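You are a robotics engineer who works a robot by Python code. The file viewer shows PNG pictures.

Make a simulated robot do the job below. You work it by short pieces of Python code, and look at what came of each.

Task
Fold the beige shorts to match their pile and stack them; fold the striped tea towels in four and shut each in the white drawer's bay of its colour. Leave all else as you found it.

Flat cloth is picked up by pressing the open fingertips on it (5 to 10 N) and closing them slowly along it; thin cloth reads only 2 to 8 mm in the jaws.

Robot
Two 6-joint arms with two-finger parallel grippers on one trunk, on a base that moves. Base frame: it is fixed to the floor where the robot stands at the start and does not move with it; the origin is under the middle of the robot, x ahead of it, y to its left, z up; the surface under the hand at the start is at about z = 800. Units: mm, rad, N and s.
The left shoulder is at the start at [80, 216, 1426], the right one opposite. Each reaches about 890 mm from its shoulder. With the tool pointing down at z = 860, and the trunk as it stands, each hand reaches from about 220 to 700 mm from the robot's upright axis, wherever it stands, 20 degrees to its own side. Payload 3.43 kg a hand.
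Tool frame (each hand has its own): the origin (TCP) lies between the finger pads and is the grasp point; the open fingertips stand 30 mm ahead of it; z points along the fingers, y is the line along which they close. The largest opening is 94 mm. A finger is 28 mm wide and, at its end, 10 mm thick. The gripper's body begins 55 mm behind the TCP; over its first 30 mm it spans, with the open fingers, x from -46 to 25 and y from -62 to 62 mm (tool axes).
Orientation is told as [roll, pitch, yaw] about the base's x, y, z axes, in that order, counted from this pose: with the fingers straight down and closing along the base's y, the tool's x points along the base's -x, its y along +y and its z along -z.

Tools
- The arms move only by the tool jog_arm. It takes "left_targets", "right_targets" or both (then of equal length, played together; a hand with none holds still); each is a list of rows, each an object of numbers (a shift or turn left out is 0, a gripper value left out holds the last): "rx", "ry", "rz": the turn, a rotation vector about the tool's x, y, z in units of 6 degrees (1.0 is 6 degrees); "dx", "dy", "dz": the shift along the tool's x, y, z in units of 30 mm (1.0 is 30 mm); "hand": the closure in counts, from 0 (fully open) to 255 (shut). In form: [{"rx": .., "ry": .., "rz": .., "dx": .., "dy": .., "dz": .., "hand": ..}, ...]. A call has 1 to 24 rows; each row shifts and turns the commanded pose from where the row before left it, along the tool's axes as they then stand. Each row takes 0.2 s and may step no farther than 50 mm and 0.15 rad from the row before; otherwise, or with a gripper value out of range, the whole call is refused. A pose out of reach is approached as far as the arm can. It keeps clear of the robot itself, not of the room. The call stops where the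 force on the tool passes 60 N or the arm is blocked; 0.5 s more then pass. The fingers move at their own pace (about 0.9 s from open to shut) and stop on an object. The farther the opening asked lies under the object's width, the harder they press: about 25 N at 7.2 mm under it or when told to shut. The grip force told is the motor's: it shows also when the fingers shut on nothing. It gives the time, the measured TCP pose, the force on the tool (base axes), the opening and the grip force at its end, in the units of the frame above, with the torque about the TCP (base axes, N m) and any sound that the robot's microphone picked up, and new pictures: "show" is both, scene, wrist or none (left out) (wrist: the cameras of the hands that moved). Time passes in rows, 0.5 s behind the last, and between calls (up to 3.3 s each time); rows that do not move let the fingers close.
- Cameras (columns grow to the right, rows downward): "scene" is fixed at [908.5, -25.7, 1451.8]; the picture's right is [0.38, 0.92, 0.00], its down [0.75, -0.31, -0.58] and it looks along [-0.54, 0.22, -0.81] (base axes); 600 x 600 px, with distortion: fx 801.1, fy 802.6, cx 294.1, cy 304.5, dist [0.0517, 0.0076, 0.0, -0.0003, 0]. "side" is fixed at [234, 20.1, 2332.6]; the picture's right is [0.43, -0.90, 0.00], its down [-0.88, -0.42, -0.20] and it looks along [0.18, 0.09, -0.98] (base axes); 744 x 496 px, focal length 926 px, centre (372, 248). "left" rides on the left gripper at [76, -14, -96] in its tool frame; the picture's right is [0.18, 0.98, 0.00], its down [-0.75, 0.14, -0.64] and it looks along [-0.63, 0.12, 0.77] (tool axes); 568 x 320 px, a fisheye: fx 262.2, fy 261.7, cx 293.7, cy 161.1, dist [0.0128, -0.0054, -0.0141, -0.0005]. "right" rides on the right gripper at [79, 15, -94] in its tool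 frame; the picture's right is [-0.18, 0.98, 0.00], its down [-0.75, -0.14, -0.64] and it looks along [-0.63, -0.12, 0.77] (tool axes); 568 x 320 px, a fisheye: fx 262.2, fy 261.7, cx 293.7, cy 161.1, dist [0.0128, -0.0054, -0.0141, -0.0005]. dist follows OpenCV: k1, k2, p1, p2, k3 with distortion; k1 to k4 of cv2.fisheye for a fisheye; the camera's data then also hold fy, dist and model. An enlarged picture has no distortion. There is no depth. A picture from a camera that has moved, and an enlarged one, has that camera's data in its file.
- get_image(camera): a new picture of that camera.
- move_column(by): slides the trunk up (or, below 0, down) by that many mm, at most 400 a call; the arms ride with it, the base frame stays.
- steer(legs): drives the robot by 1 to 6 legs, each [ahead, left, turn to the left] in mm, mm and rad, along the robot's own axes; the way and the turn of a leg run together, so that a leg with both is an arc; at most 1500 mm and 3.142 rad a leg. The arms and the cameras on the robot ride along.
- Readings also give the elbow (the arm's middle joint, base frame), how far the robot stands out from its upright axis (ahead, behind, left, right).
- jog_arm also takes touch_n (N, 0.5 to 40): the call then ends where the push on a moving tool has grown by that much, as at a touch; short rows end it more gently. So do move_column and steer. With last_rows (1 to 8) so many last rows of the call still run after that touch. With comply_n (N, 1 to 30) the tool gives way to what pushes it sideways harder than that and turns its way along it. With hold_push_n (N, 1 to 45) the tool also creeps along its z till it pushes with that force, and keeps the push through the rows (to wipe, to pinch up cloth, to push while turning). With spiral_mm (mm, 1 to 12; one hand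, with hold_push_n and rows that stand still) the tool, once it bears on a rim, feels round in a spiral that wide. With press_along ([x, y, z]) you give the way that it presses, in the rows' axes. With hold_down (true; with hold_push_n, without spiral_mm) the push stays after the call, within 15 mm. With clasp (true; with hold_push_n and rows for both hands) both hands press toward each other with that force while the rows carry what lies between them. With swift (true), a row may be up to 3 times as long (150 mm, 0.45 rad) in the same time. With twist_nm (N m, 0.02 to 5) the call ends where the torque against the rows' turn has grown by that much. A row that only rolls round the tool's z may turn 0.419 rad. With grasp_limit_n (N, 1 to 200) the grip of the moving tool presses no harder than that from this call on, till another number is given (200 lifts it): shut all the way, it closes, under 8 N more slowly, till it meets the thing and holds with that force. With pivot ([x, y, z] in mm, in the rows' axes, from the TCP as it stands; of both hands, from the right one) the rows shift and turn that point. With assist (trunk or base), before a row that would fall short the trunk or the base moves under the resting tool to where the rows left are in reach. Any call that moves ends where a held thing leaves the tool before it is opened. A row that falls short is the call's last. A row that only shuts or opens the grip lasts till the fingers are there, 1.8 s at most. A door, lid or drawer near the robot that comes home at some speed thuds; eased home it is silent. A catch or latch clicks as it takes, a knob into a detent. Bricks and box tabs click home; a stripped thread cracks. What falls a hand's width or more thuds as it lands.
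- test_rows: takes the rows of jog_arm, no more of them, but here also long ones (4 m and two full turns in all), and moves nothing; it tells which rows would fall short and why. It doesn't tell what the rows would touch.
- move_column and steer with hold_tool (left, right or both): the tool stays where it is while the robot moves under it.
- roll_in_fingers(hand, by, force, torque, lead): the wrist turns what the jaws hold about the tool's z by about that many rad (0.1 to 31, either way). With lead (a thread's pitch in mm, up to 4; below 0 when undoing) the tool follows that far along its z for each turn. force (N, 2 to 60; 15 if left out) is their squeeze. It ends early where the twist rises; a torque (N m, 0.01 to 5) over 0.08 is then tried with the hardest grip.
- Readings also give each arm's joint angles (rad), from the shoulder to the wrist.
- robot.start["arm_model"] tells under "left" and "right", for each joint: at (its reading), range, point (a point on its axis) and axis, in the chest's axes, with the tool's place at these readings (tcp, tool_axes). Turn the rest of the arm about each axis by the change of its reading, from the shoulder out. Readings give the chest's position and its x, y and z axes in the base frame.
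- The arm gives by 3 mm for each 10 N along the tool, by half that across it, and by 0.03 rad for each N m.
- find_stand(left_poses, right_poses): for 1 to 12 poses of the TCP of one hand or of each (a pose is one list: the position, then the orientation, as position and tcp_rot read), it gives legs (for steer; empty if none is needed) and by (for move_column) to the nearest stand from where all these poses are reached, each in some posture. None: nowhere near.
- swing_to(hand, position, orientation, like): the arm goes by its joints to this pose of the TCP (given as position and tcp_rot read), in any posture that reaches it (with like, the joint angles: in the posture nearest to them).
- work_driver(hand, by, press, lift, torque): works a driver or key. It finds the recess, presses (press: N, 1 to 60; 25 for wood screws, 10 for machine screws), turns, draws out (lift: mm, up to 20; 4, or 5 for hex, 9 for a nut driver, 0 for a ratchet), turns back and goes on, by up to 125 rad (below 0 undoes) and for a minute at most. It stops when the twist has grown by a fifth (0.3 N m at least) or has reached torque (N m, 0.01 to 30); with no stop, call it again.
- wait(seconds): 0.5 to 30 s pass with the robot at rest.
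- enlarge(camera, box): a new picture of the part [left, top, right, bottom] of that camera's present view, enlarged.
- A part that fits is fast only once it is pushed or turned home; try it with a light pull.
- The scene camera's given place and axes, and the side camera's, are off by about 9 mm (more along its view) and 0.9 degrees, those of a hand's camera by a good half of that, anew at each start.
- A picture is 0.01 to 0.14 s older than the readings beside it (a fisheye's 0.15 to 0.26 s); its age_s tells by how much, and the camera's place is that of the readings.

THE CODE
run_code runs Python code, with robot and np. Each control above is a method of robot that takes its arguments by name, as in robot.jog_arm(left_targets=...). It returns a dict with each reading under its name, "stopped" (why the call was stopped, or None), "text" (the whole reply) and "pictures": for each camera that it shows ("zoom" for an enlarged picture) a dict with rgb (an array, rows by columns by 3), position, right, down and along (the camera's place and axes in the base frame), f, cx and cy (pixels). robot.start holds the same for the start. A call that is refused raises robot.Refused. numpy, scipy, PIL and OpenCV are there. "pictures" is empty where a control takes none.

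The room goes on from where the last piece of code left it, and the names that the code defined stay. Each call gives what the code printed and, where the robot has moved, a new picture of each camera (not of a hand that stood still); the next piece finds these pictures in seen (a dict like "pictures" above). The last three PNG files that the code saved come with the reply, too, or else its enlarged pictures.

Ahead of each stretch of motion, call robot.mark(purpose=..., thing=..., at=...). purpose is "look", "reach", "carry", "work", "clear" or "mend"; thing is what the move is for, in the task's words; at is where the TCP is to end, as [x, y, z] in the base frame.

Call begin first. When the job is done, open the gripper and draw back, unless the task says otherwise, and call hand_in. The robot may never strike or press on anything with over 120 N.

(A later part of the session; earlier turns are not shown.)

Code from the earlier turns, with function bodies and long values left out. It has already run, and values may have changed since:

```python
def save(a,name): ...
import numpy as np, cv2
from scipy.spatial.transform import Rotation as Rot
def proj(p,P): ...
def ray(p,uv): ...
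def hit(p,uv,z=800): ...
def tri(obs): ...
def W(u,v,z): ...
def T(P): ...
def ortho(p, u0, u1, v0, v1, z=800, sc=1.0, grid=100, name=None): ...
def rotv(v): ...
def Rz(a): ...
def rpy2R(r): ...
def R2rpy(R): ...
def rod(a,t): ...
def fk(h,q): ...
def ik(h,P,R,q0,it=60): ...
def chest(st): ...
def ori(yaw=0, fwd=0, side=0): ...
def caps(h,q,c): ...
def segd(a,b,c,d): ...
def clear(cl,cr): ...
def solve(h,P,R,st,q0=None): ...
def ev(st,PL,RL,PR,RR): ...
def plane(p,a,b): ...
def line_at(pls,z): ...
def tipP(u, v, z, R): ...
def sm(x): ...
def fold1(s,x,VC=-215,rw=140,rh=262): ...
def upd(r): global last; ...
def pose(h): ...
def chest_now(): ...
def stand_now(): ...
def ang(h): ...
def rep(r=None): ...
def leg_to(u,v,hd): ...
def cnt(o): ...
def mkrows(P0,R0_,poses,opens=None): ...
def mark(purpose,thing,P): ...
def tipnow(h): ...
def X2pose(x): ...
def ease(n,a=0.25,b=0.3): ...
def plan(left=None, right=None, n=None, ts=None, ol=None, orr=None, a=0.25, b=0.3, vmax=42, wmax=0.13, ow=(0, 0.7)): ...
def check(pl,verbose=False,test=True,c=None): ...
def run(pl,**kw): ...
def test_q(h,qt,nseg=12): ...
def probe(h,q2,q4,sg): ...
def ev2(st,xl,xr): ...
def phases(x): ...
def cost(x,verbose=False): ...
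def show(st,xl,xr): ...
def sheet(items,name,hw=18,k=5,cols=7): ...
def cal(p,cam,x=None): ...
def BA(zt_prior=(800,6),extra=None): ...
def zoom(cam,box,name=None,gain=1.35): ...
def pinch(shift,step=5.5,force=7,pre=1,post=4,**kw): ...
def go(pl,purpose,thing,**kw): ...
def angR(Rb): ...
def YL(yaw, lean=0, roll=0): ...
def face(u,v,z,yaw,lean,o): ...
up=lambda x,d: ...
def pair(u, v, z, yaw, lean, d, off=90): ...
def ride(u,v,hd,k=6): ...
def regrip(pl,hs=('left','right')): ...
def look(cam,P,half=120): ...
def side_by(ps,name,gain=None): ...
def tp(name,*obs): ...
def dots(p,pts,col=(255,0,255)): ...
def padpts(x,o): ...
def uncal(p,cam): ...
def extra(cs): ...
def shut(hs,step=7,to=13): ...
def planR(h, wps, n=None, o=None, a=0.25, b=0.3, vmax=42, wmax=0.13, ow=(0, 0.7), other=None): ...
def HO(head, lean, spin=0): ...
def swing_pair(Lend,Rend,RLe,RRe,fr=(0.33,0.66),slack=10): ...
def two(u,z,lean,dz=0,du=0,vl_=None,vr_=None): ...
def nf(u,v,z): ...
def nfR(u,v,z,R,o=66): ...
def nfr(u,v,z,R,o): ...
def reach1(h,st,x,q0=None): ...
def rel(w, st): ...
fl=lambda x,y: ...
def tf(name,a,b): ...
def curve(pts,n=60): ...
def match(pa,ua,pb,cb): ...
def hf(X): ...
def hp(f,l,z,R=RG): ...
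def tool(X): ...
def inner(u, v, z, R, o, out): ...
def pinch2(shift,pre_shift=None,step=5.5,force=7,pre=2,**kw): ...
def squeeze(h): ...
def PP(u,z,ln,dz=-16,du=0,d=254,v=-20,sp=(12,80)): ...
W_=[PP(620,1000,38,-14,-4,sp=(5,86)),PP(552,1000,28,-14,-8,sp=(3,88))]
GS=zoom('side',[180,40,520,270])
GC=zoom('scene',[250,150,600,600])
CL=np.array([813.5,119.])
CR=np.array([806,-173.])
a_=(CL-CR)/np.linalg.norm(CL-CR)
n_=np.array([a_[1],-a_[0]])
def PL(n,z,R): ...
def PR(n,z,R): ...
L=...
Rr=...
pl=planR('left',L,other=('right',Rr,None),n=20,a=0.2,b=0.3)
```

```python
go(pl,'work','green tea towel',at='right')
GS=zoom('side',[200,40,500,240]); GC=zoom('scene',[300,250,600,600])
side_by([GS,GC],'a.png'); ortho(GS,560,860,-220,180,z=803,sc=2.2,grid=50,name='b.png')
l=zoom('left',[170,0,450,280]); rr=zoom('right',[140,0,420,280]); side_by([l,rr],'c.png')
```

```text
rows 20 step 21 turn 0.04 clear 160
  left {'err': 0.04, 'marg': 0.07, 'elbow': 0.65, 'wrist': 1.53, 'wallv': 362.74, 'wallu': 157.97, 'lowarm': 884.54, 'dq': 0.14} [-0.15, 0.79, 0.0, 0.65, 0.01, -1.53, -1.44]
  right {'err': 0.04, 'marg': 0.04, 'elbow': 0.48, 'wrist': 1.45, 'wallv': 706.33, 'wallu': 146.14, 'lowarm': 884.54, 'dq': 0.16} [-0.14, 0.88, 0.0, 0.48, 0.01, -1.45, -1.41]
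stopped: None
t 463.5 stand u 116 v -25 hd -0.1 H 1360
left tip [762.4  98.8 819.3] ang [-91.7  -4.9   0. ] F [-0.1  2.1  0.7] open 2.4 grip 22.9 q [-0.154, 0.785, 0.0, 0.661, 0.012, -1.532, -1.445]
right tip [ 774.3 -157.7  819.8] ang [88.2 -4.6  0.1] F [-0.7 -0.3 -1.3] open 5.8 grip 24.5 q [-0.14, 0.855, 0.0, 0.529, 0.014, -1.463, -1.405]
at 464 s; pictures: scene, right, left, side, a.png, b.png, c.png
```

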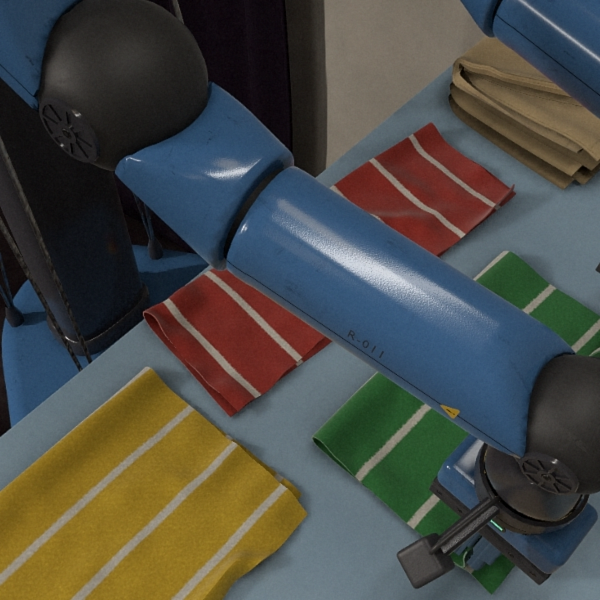

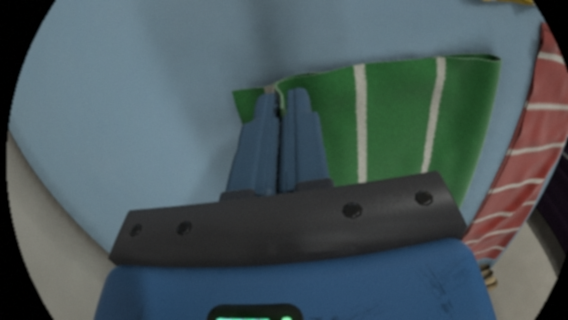

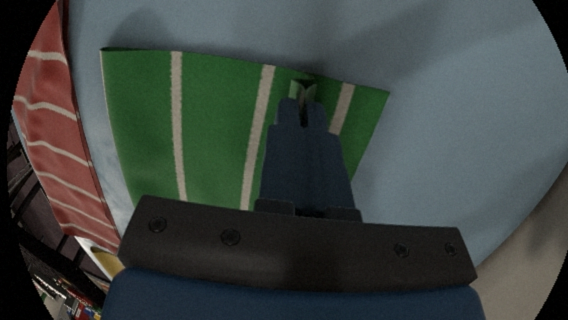

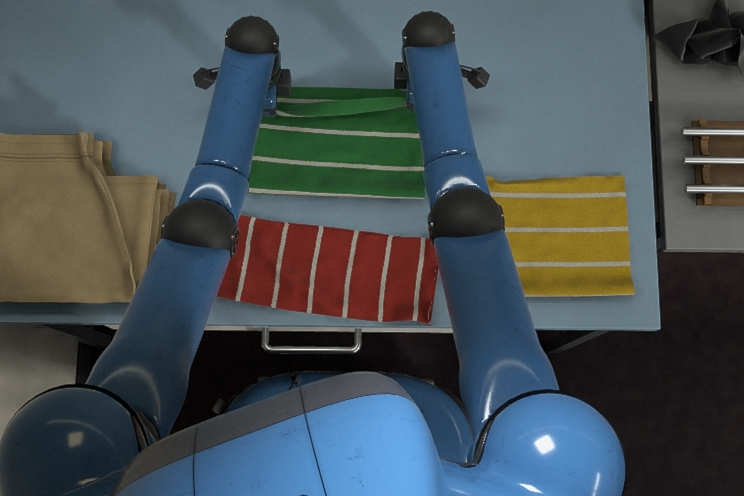

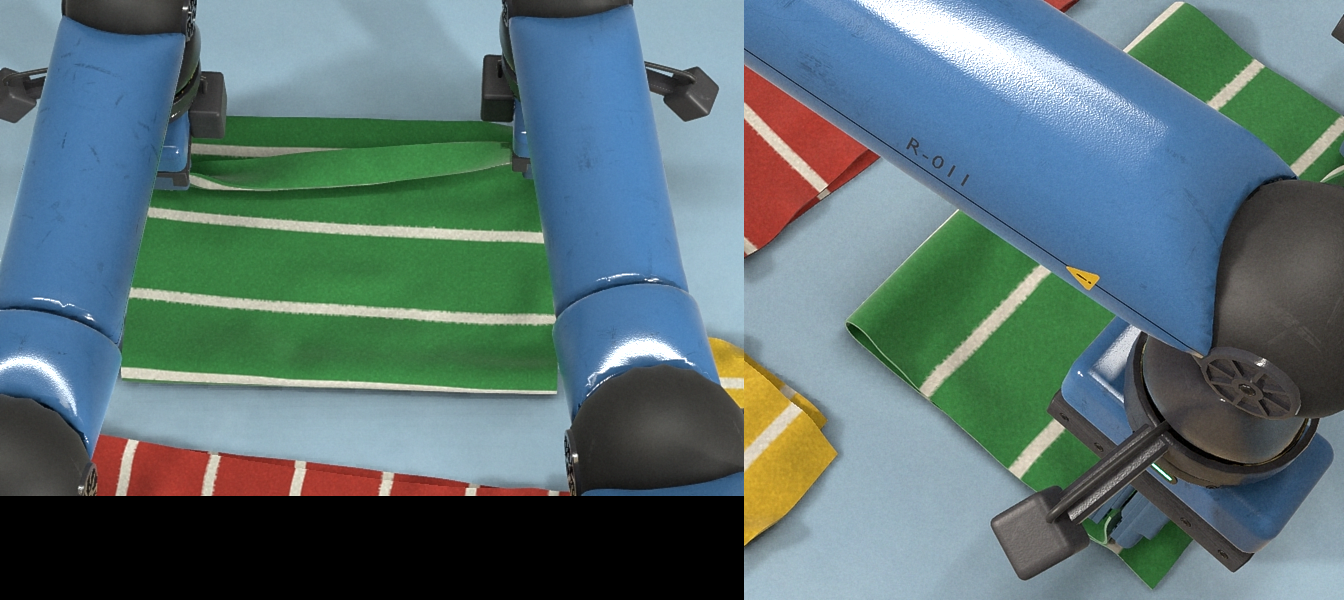

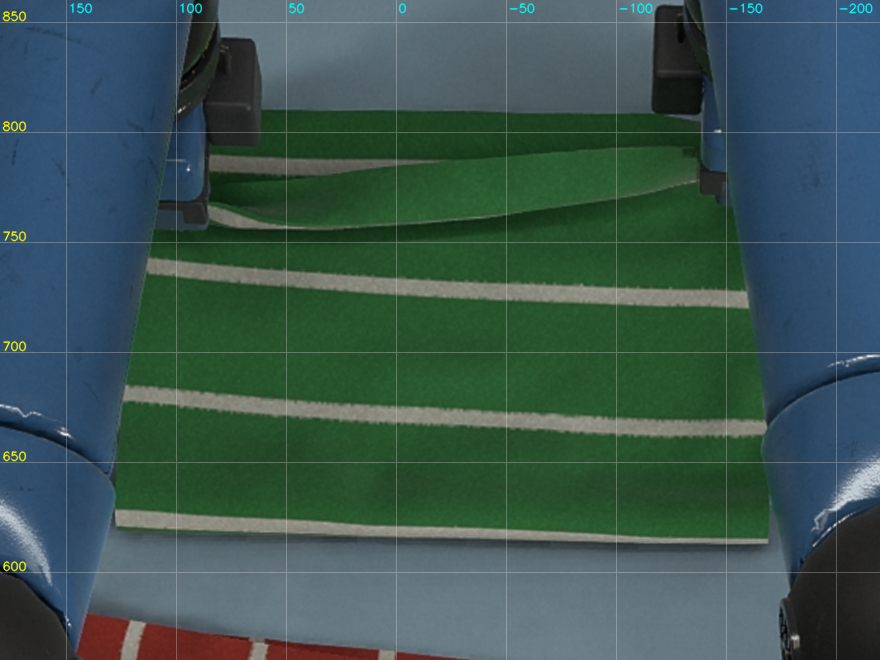

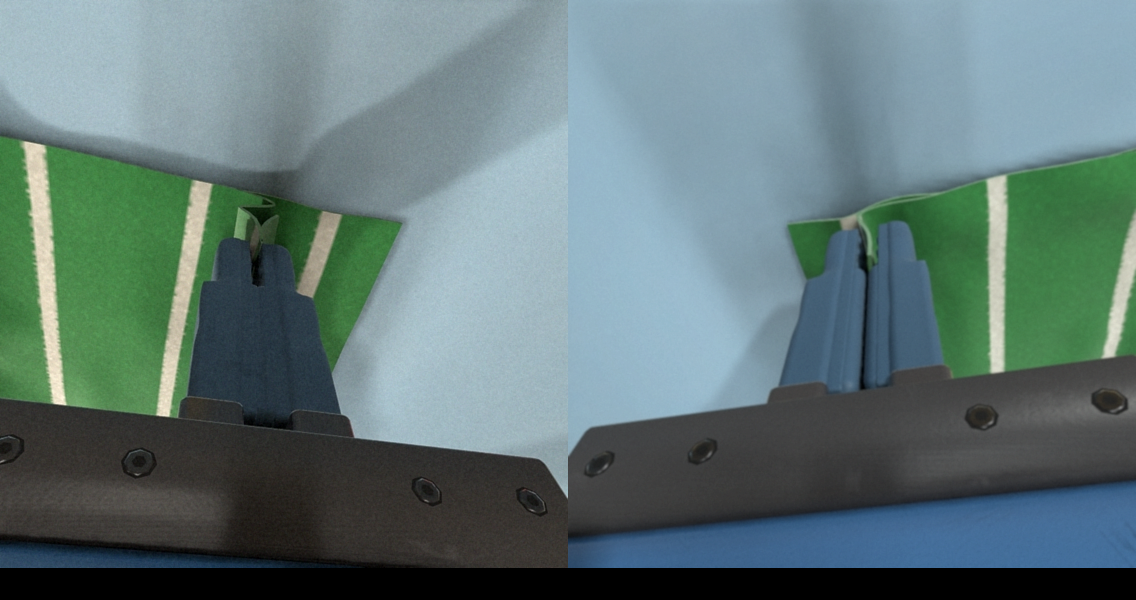

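```python
pl=planR('left',[(781,99.5,812,HO(-1.5,2,-90))],other=('right',[(784,-158.5,812,HO(-1.5,2,90))],None),n=5)
go(pl,'work','green tea towel',at='right')
GS=zoom('side',[230,60,460,215]); l=zoom('left',[220,30,400,210]); rr=zoom('right',[190,30,370,210]); side_by([l,rr],'a.png')
ortho(GS,590,850,-200,150,z=803,sc=2.6,grid=50,name='b.png')
```

```text
rows 5 step 4 turn 0.03 clear 160
  left {'err': 0.04, 'marg': 0.49, 'elbow': 0.67, 'wrist': 1.43, 'wallv': 362.6, 'wallu': 153.01, 'lowarm': 878.74, 'dq': 0.03} [-0.15, 0.74, 0.0, 0.72, -0.0, -1.43, -1.44]
  right {'err': 0.04, 'marg': 0.52, 'elbow': 0.55, 'wrist': 1.42, 'wallv': 714.01, 'wallu': 147.29, 'lowarm': 878.75, 'dq': 0.05} [-0.14, 0.75, 0.0, 0.7, -0.01, -1.42, -1.4]
stopped: None
t 465.0 stand u 116 v -25 hd -0.1 H 1360
left tip [781.1  99.  812.8] ang [-91.7   1.7   0.4] F [-0.2  1.5  0.2] open 2.4 grip 22.4 q [-0.157, 0.745, 0.0, 0.717, -0.01, -1.435, -1.438]
right tip [ 784.4 -158.8  811.6] ang [88.4  1.7  0.1] F [-1.5  0.7  0.9] open 5.8 grip 25.1 q [-0.141, 0.761, 0.0, 0.686, -0.003, -1.417, -1.4]
at 465 s; pictures: scene, right, left, side, a.png, b.png
```

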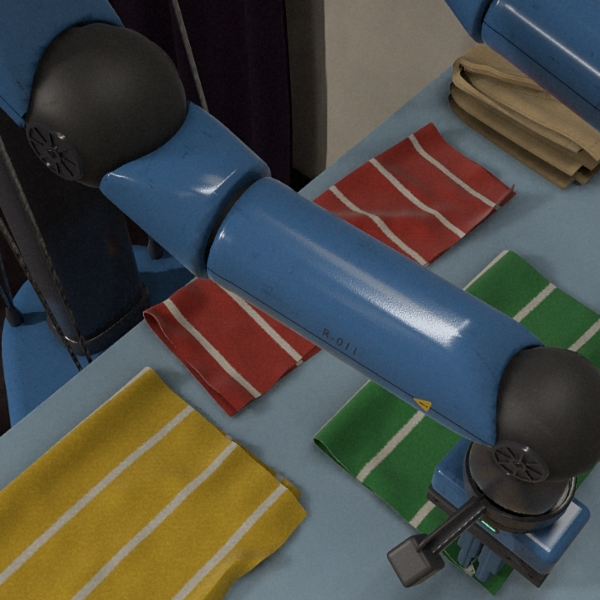

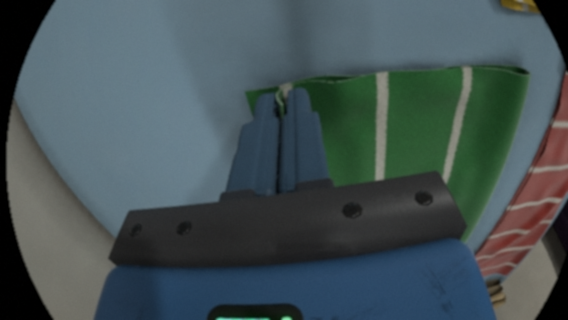

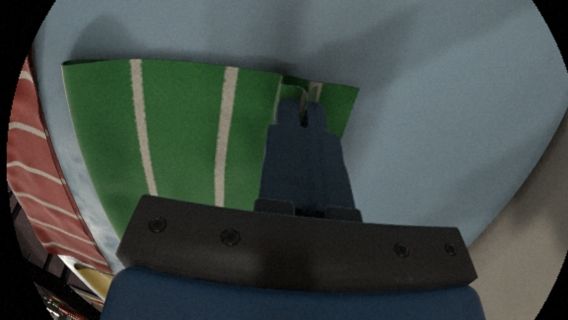

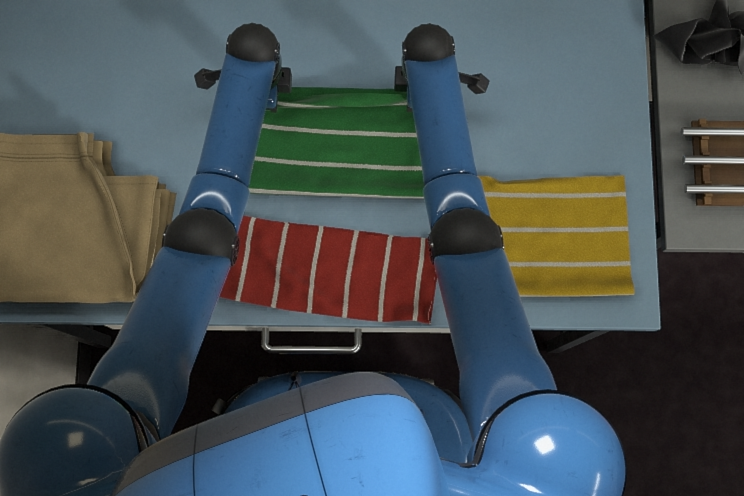

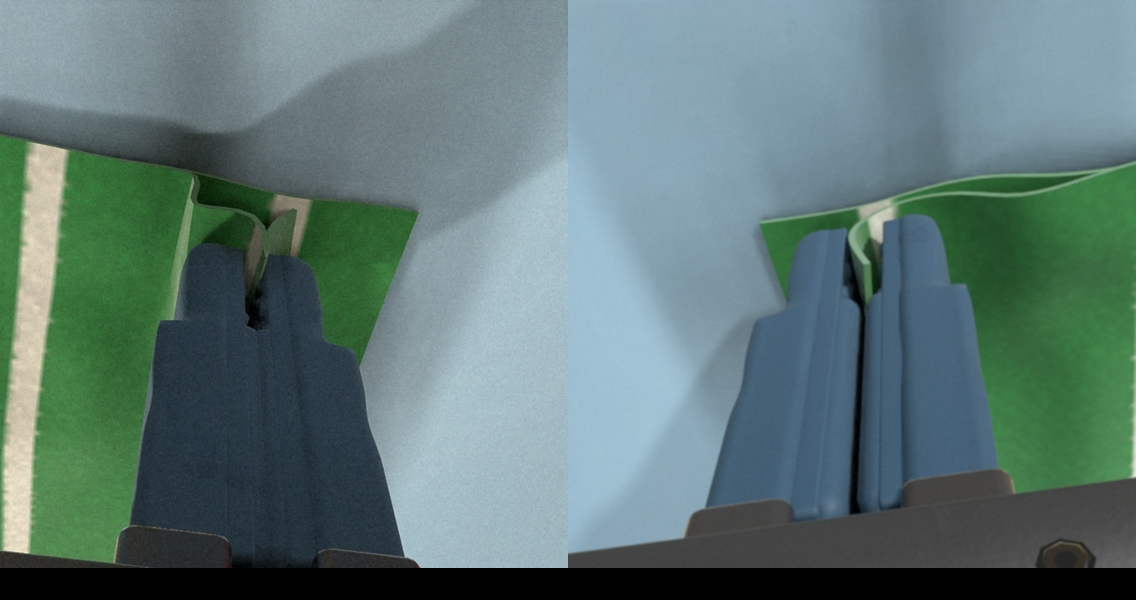

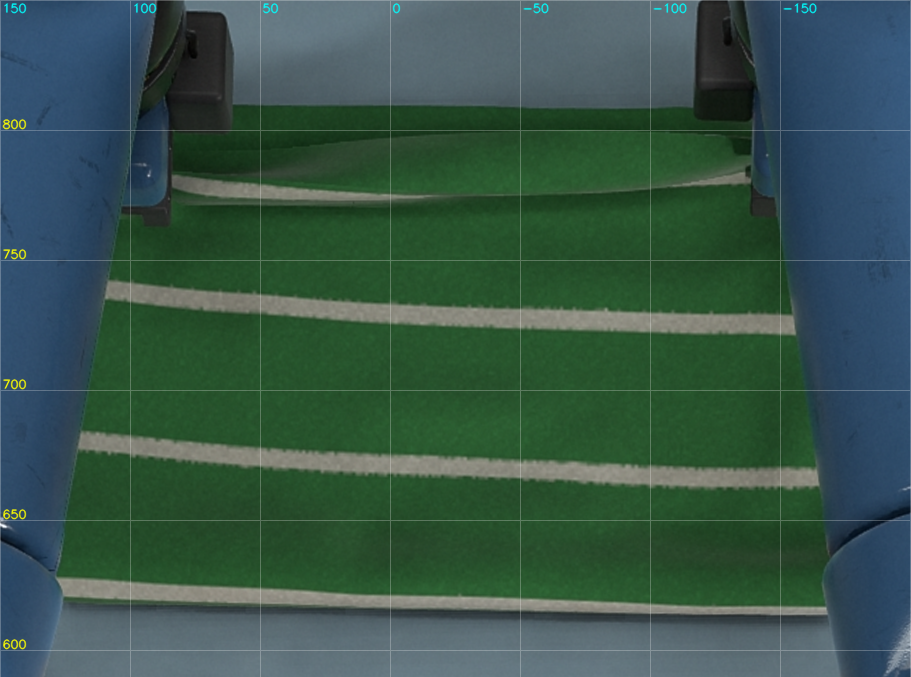

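```python
print(tipnow('left'),tipnow('right'),stand_now())
```

```text
[781.1  99.  812.8 -91.7   1.7   0.4] [ 784.4 -158.8  811.6   88.4    1.7    0.1] (np.float64(116.10198464816592), np.float64(-25.337110347414196), np.float64(-0.0016906749587108916), np.float64(1359.6))
at 465 s; pictures: none, as the robot has not moved
```

```python
rep()
ps=cal(robot.get_image(camera='scene')['pictures']['scene'],'scene')
pl_=cal(robot.get_image(camera='left')['pictures']['left'],'left')
pr_=cal(robot.get_image(camera='right')['pictures']['right'],'right')
side_by([pl_,pr_],'a.png')
z1=look('scene',W(720,-25,810),220); save(np.clip(z1['rgb']*1.35,0,255),'b.png')
z2=cal(robot.get_image(camera='side')['pictures']['side'],'side'); save(z2['rgb'],'c.png')
```

```text
t 465.0 stand u 116 v -25 hd -0.1 H 1360
left tip [781.1  99.  812.8] ang [-91.7   1.7   0.4] F [-0.2  1.5  0.2] open 2.4 grip 22.4 q [-0.157, 0.745, 0.0, 0.717, -0.01, -1.435, -1.438]
right tip [ 784.4 -158.8  811.6] ang [88.4  1.7  0.1] F [-1.5  0.7  0.9] open 5.8 grip 25.1 q [-0.141, 0.761, 0.0, 0.686, -0.003, -1.417, -1.4]
at 465 s; pictures: a.png, b.png, c.png
```

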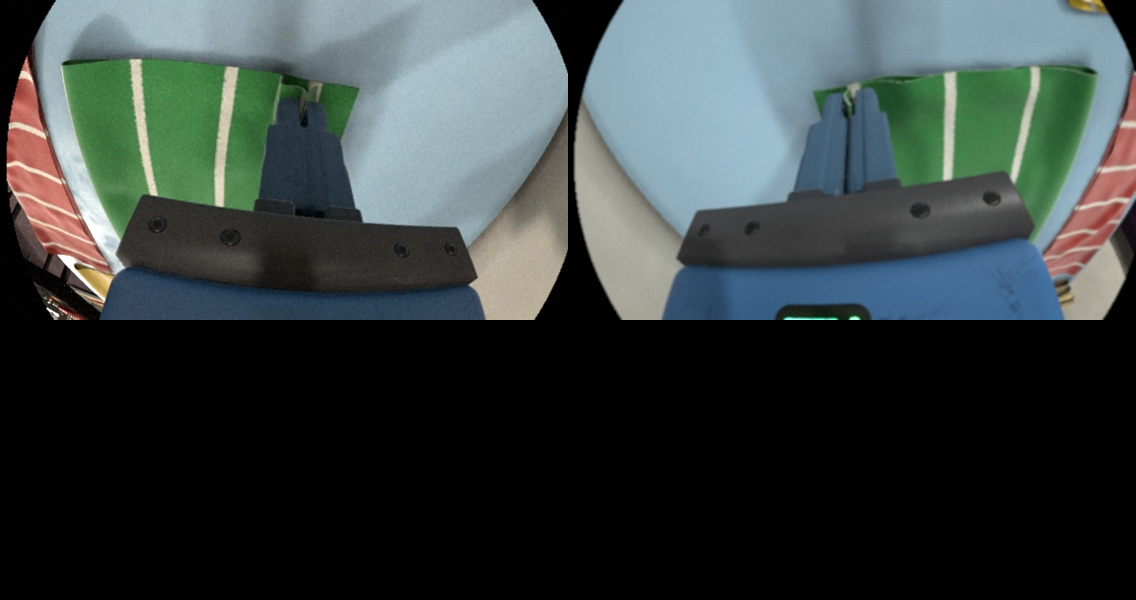

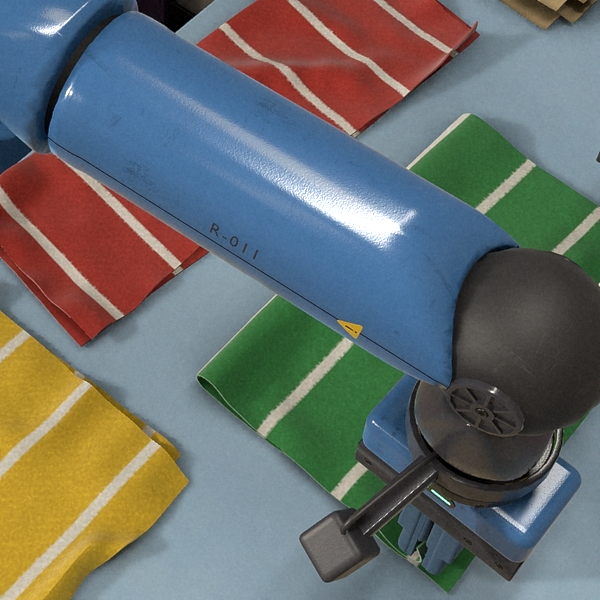

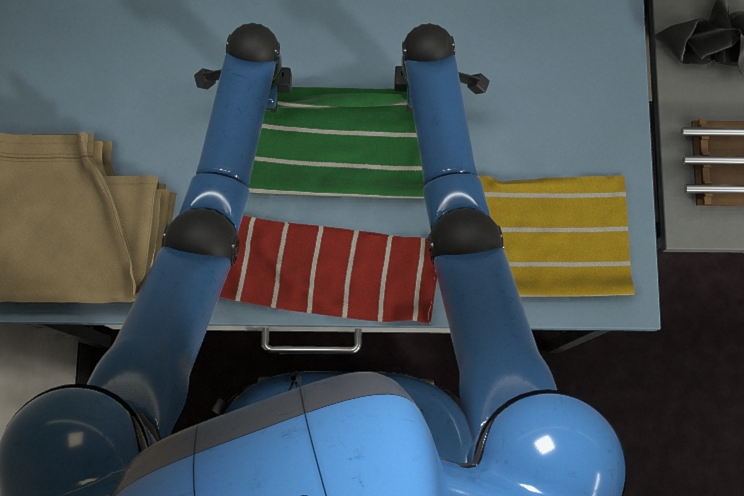

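```python
zl=zoom('left',[235,40,385,160]); zr=zoom('right',[220,40,370,160])
side_by([zl,zr],'a.png')
zs=zoom('side',[230,60,460,220],'b.png',1.5)
z1=look('scene',W(790,-150,810),70); save(np.clip(z1['rgb']*1.35,0,255),'c.png')
```

```text
at 465 s; pictures: a.png, b.png, c.png
```

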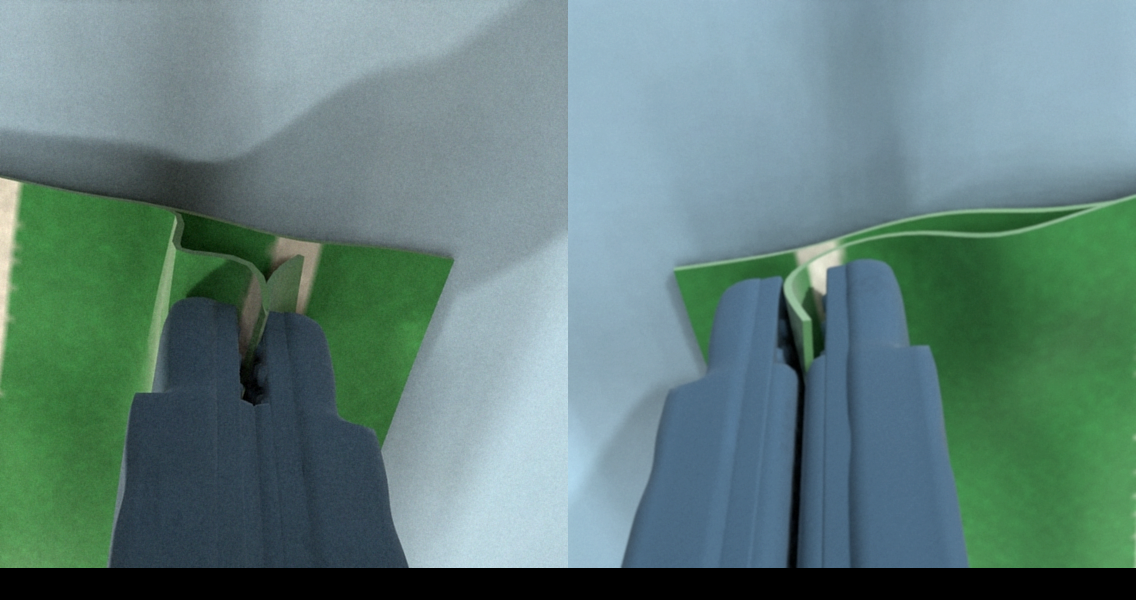

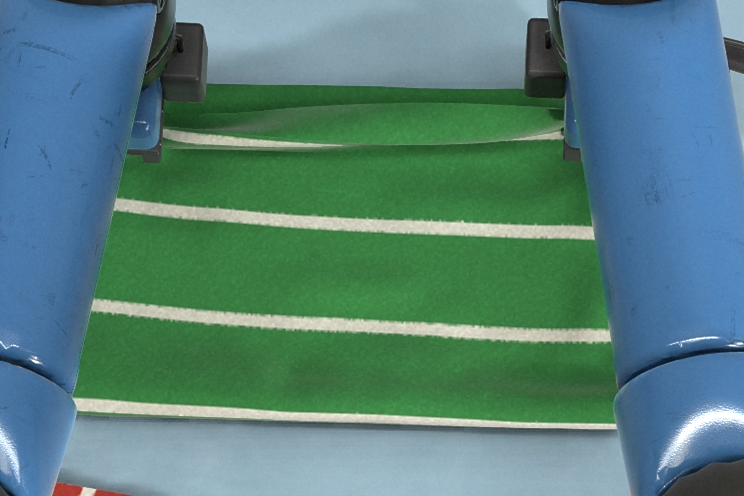

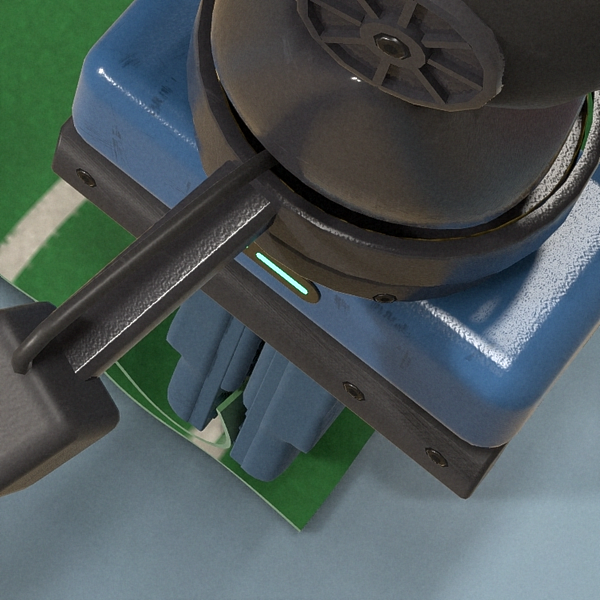

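```python
RL=ori(-91.7,0.3,0); RRn=pose('right')[1]
pl=planR('left',[(790,99,812,ori(-91.7,1,0)),(796,99,807.5,RL)],n=5,other=('right',[(785,-158.8,810.5,RRn),(786,-158.8,808.5,RRn)],None))
check(pl)
print(reach1('left',(116,-25,0,1360),(815,99,803.5,RL)))
print(reach1('right',(116,-25,0,1360),(840,-150,810,ori(88.4,12,0))))
```

```text
rows 5 step 4 turn 0.01 clear 161
  left {'err': 0.04, 'marg': 0.25, 'elbow': 0.29, 'wrist': 1.24, 'wallv': 362.87, 'wallu': 134.86, 'lowarm': 875.33, 'dq': 0.13} [-0.15, 0.95, 0.0, 0.29, -0.0, -1.24, -1.45]
  right {'err': 0.02, 'marg': 0.6, 'elbow': 0.64, 'wrist': 1.39, 'wallv': 714.93, 'wallu': 147.06, 'lowarm': 875.42, 'dq': 0.01} [-0.14, 0.78, 0.0, 0.64, -0.0, -1.39, -1.4]
  test: every row is in reach
(array([-0.1,  1.1,  0. ,  0.2, -0. , -1. , -1.5]), np.float64(171.50020262166996), np.float64(0.21509), np.float64(980.9035730513601))
(array([-0.2,  0.9,  0. ,  0.4, -0. , -1.1, -1.4]), np.float64(0.010428461756790101), np.float64(0.32835077901061227), np.float64(868.4152882226579))
at 465 s; pictures: scene, side
```

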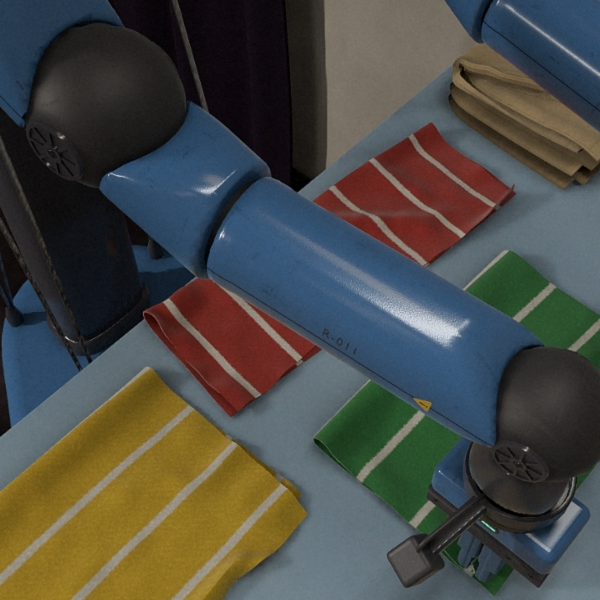

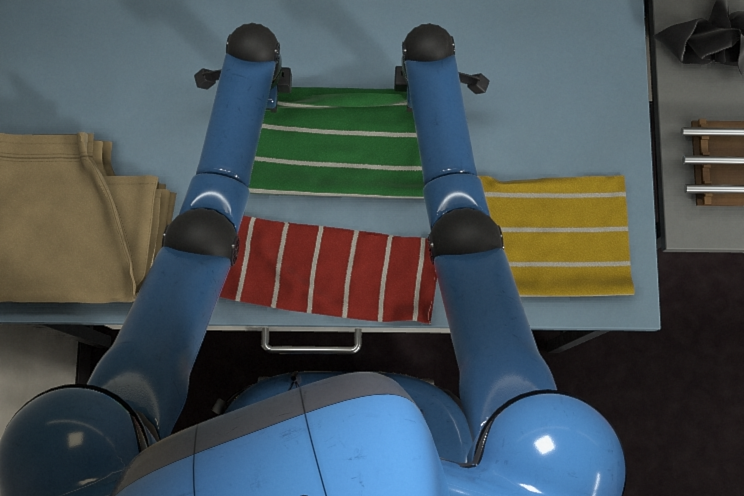

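```python
mark('work','green tea towel',pose('left')[0])
r=upd(robot.move_column(by=-70,hold_tool='both')); rep(r)
RL=ori(-91.7,0.3,0); RRn=ori(88.4,4,0)
pl=planR('left',[(790,99,812,ori(-91.7,1,0)),(796,99,808,RL)],n=5,other=('right',[(785,-158.8,810.8,ori(88.4,3,0)),(786,-158.8,809,RRn)],None))
r=go(pl,'work','green tea towel',at='left')
zl=zoom('left',[235,40,385,160]); zr=zoom('right',[220,40,370,160])
side_by([zl,zr],'a.png')
zs=zoom('side',[230,60,460,220],'b.png',1.5)
```

```text
stopped: None
t 466.6 stand u 116 v -25 hd -0.1 H 1290
left tip [780.8  99.3 812.7] ang [-91.7   1.7   0.4] F [0.9 0.8 2.1] open 2.4 grip 22.4 q [-0.157, 0.712, 0.0, 1.0, -0.01, -1.684, -1.442]
right tip [ 785.1 -158.3  812.1] ang [88.3  1.7  0.1] F [-0.7 -1.3 -0.2] open 5.8 grip 25.1 q [-0.143, 0.726, 0.0, 0.974, -0.003, -1.669, -1.4]
rows 5 step 4 turn 0.01 clear 161
  left {'err': 0.0, 'marg': 0.33, 'elbow': 0.82, 'wrist': 1.61, 'wallv': 362.77, 'wallu': 134.82, 'lowarm': 875.81, 'dq': 0.05} [-0.15, 0.8, 0.0, 0.82, -0.0, -1.61, -1.45]
  right {'err': 0.02, 'marg': 0.34, 'elbow': 0.98, 'wrist': 1.64, 'wallv': 714.53, 'wallu': 148.64, 'lowarm': 874.32, 'dq': 0.02} [-0.14, 0.69, 0.0, 1.02, -0.01, -1.64, -1.4]
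stopped: None
t 468.2 stand u 116 v -25 hd -0.1 H 1290
left tip [796.   99.2 808.2] ang [-91.7   0.4  -0. ] F [-1.1  0.2  2.9] open 2.4 grip 22.3 q [-0.15, 0.801, 0.0, 0.819, -0.002, -1.614, -1.449]
right tip [ 785.3 -158.4  808.7] ang [88.6  4.   0. ] F [0.4 0.7 0.4] open 5.8 grip 25.0 q [-0.145, 0.691, 0.0, 1.023, -0.01, -1.646, -1.405]
at 468 s; pictures: scene, right, left, side, a.png, b.png
```

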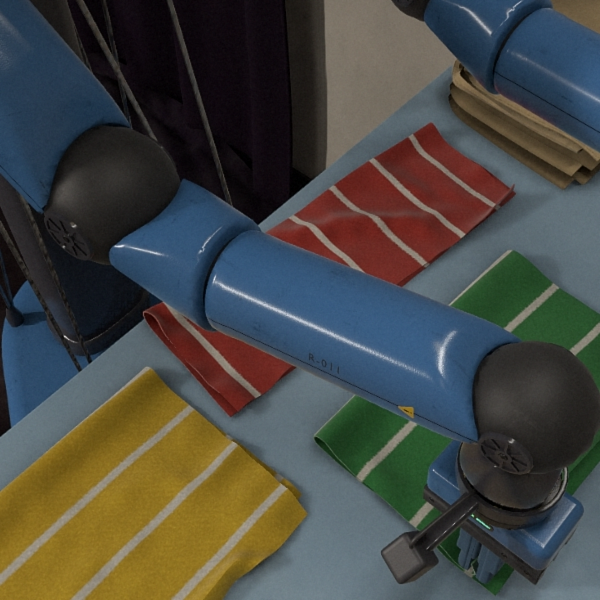

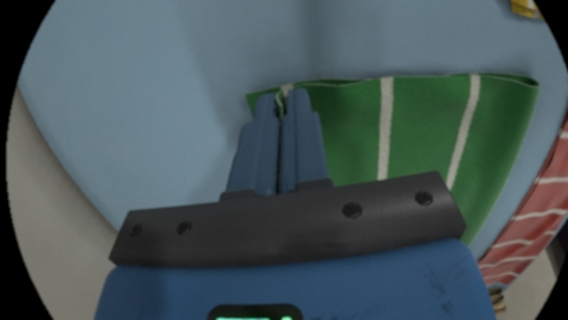

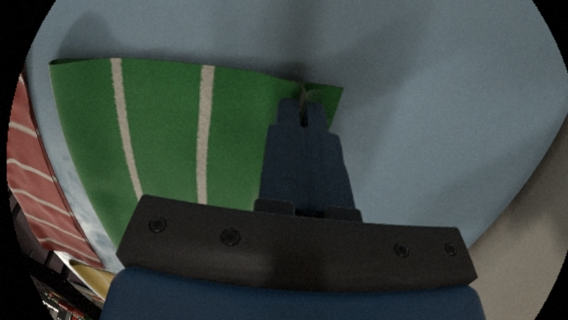

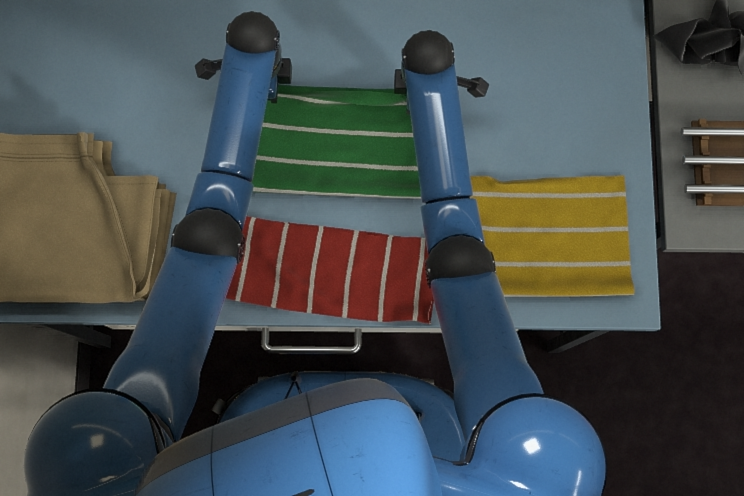

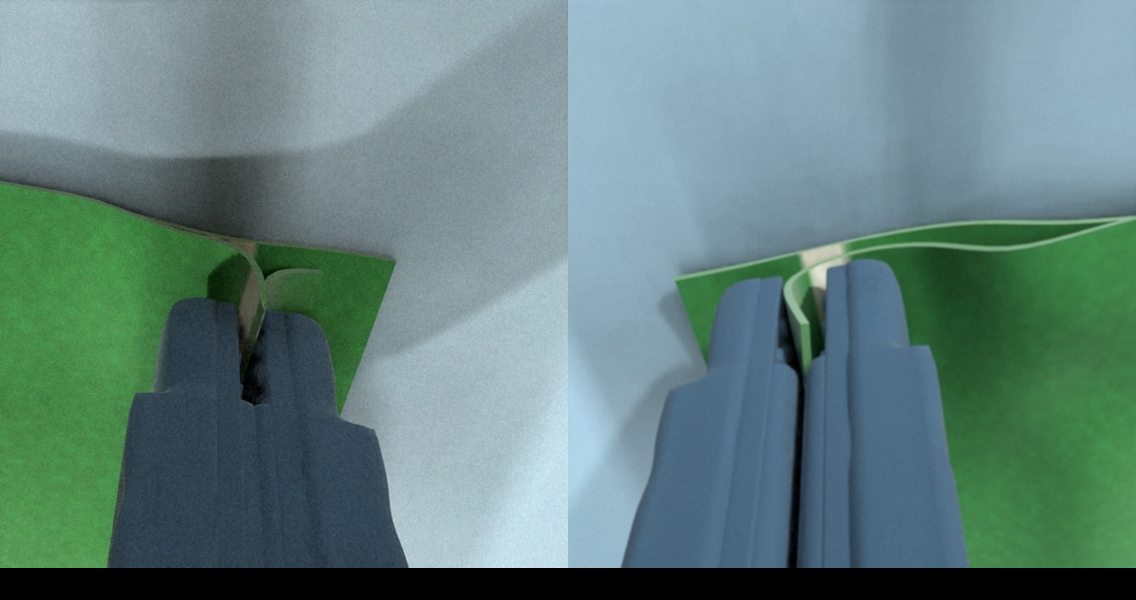

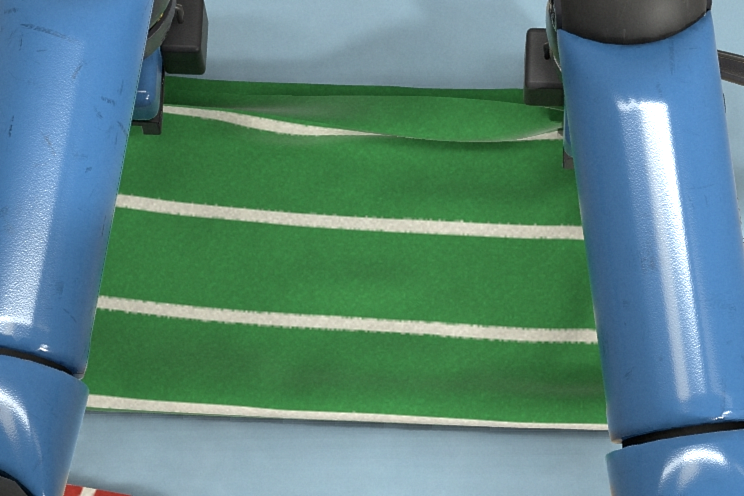

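```python
def seq(spec):
    # spec: {hand:[(u,v,z,R,opening or None),...]} one row each
    pl=dict(poses={},rows={},mx=0,mw=0)
    for h,ws in spec.items():
        ps=[(W(*w[:3])-30*w[3][:,2],w[3]) for w in ws]; pl['poses'][h]=ps; pl['n']=len(ps)
        pl['rows'][h]=mkrows(*pose(h),ps,[w[4] for w in ws])
        al=[pose(h)]+ps
        pl['mx']=max(pl['mx'],max(np.linalg.norm(q[0]-p[0]) for p,q in zip(al,al[1:]))); pl['mw']=max(pl['mw'],max(Rot.from_matrix(p[1].T@q[1]).magnitude() for p,q in zip(al,al[1:])))
    return pl
RL=ori(-91.7,0.0,0)
L=[(796,99.2,805,RL,None),(796,99.2,802.8,RL,None),(796,99.2,802.6,RL,8),(797.5,99.2,802.6,RL,14),(800.5,99.2,802.6,RL,20),(803.5,99.2,802.6,RL,26),(806.5,99.2,802.6,RL,32),(809.5,99.2,802.6,RL,None),(811,99.2,802.8,RL,None),(811,99.2,808,RL,None),(810,99.2,820,RL,None),(808,99,832,RL,None)]
Rr=[]
for (uu,vv,lean,o,oc) in [(782.4,-158.4,5,5.8,None),(782,-158.4,6,5.8,12),(781.5,-158.4,7,8,20),(781.5,-158.4,9,15,26),(783,-158,11,22,None),(787,-157,12,26,None),(794,-155,12,26,None),(803,-152,12,26,None),(813,-149,12,26,None),(823,-146,12,26,None)]:
    R=ori(88.6,lean,0); Rr.append(inner(uu,vv,806.6 if uu>782.2 and lean>6 else 807.5,R,o,(1,0))+(oc,))
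R=ori(88.6,12,0); Rr+= [inner(830,-144,812,R,26,(1,0))+(None,),inner(830,-143,828,R,26,(1,0))+(None,)]
pl=seq({'left':L,'right':Rr}); print([np.round(x[:3],1) for x in Rr])
r=go(pl,'clear','green tea towel',at='left')
zl=zoom('left',[200,30,400,180]); zr=zoom('right',[220,30,420,180])
side_by([zl,zr],'a.png')
zs=zoom('side',[230,60,460,220],'b.png',1.5)
```

```text
[array([ 785.3, -158.5,  807.8]), array([ 784.9, -158.5,  807.8]), array([ 785.5, -158.5,  808. ]), array([ 788.9, -158.6,  808.7]), array([ 793.8, -158.3,  808.8]), array([ 799.7, -157.3,  809.4]), array([ 806.7, -155.3,  809.4]), array([ 815.7, -152.3,  809.4]), array([ 825.7, -149.3,  809.4]), array([ 835.7, -146.3,  809.4]), array([ 842.7, -144.3,  814.8]), array([ 842.7, -143.3,  830.8])]
rows 12 step 16 turn 0.03 clear 146
  left {'err': 0.04, 'marg': 0.37, 'elbow': 0.61, 'wrist': 1.51, 'wallv': 362.84, 'wallu': 119.25, 'lowarm': 870.6, 'dq': 0.07} [-0.15, 0.86, 0.0, 0.77, 0.0, -1.64, -1.45]
  right {'err': 0.05, 'marg': 0.37, 'elbow': 0.81, 'wrist': 1.41, 'wallv': 699.47, 'wallu': 110.33, 'lowarm': 867.78, 'dq': 0.08} [-0.16, 0.81, 0.0, 0.87, -0.03, -1.46, -1.38]
stopped: None
t 471.1 stand u 116 v -25 hd -0.1 H 1290
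left tip [808.   99.  830.4] ang [-91.8  -0.   -0.3] F [0.1 1.8 0.3] open 31.7 grip 0.1 q [-0.145, 0.86, 0.0, 0.778, 0.005, -1.637, -1.454]
right tip [ 842.8 -143.8  831. ] ang [88.6 11.9  0. ] F [-1.4  1.3 -1.8] open 25.7 grip 0.1 q [-0.162, 0.805, 0.0, 0.871, -0.033, -1.47, -1.386]
at 471 s; pictures: scene, right, left, side, a.png, b.png
```

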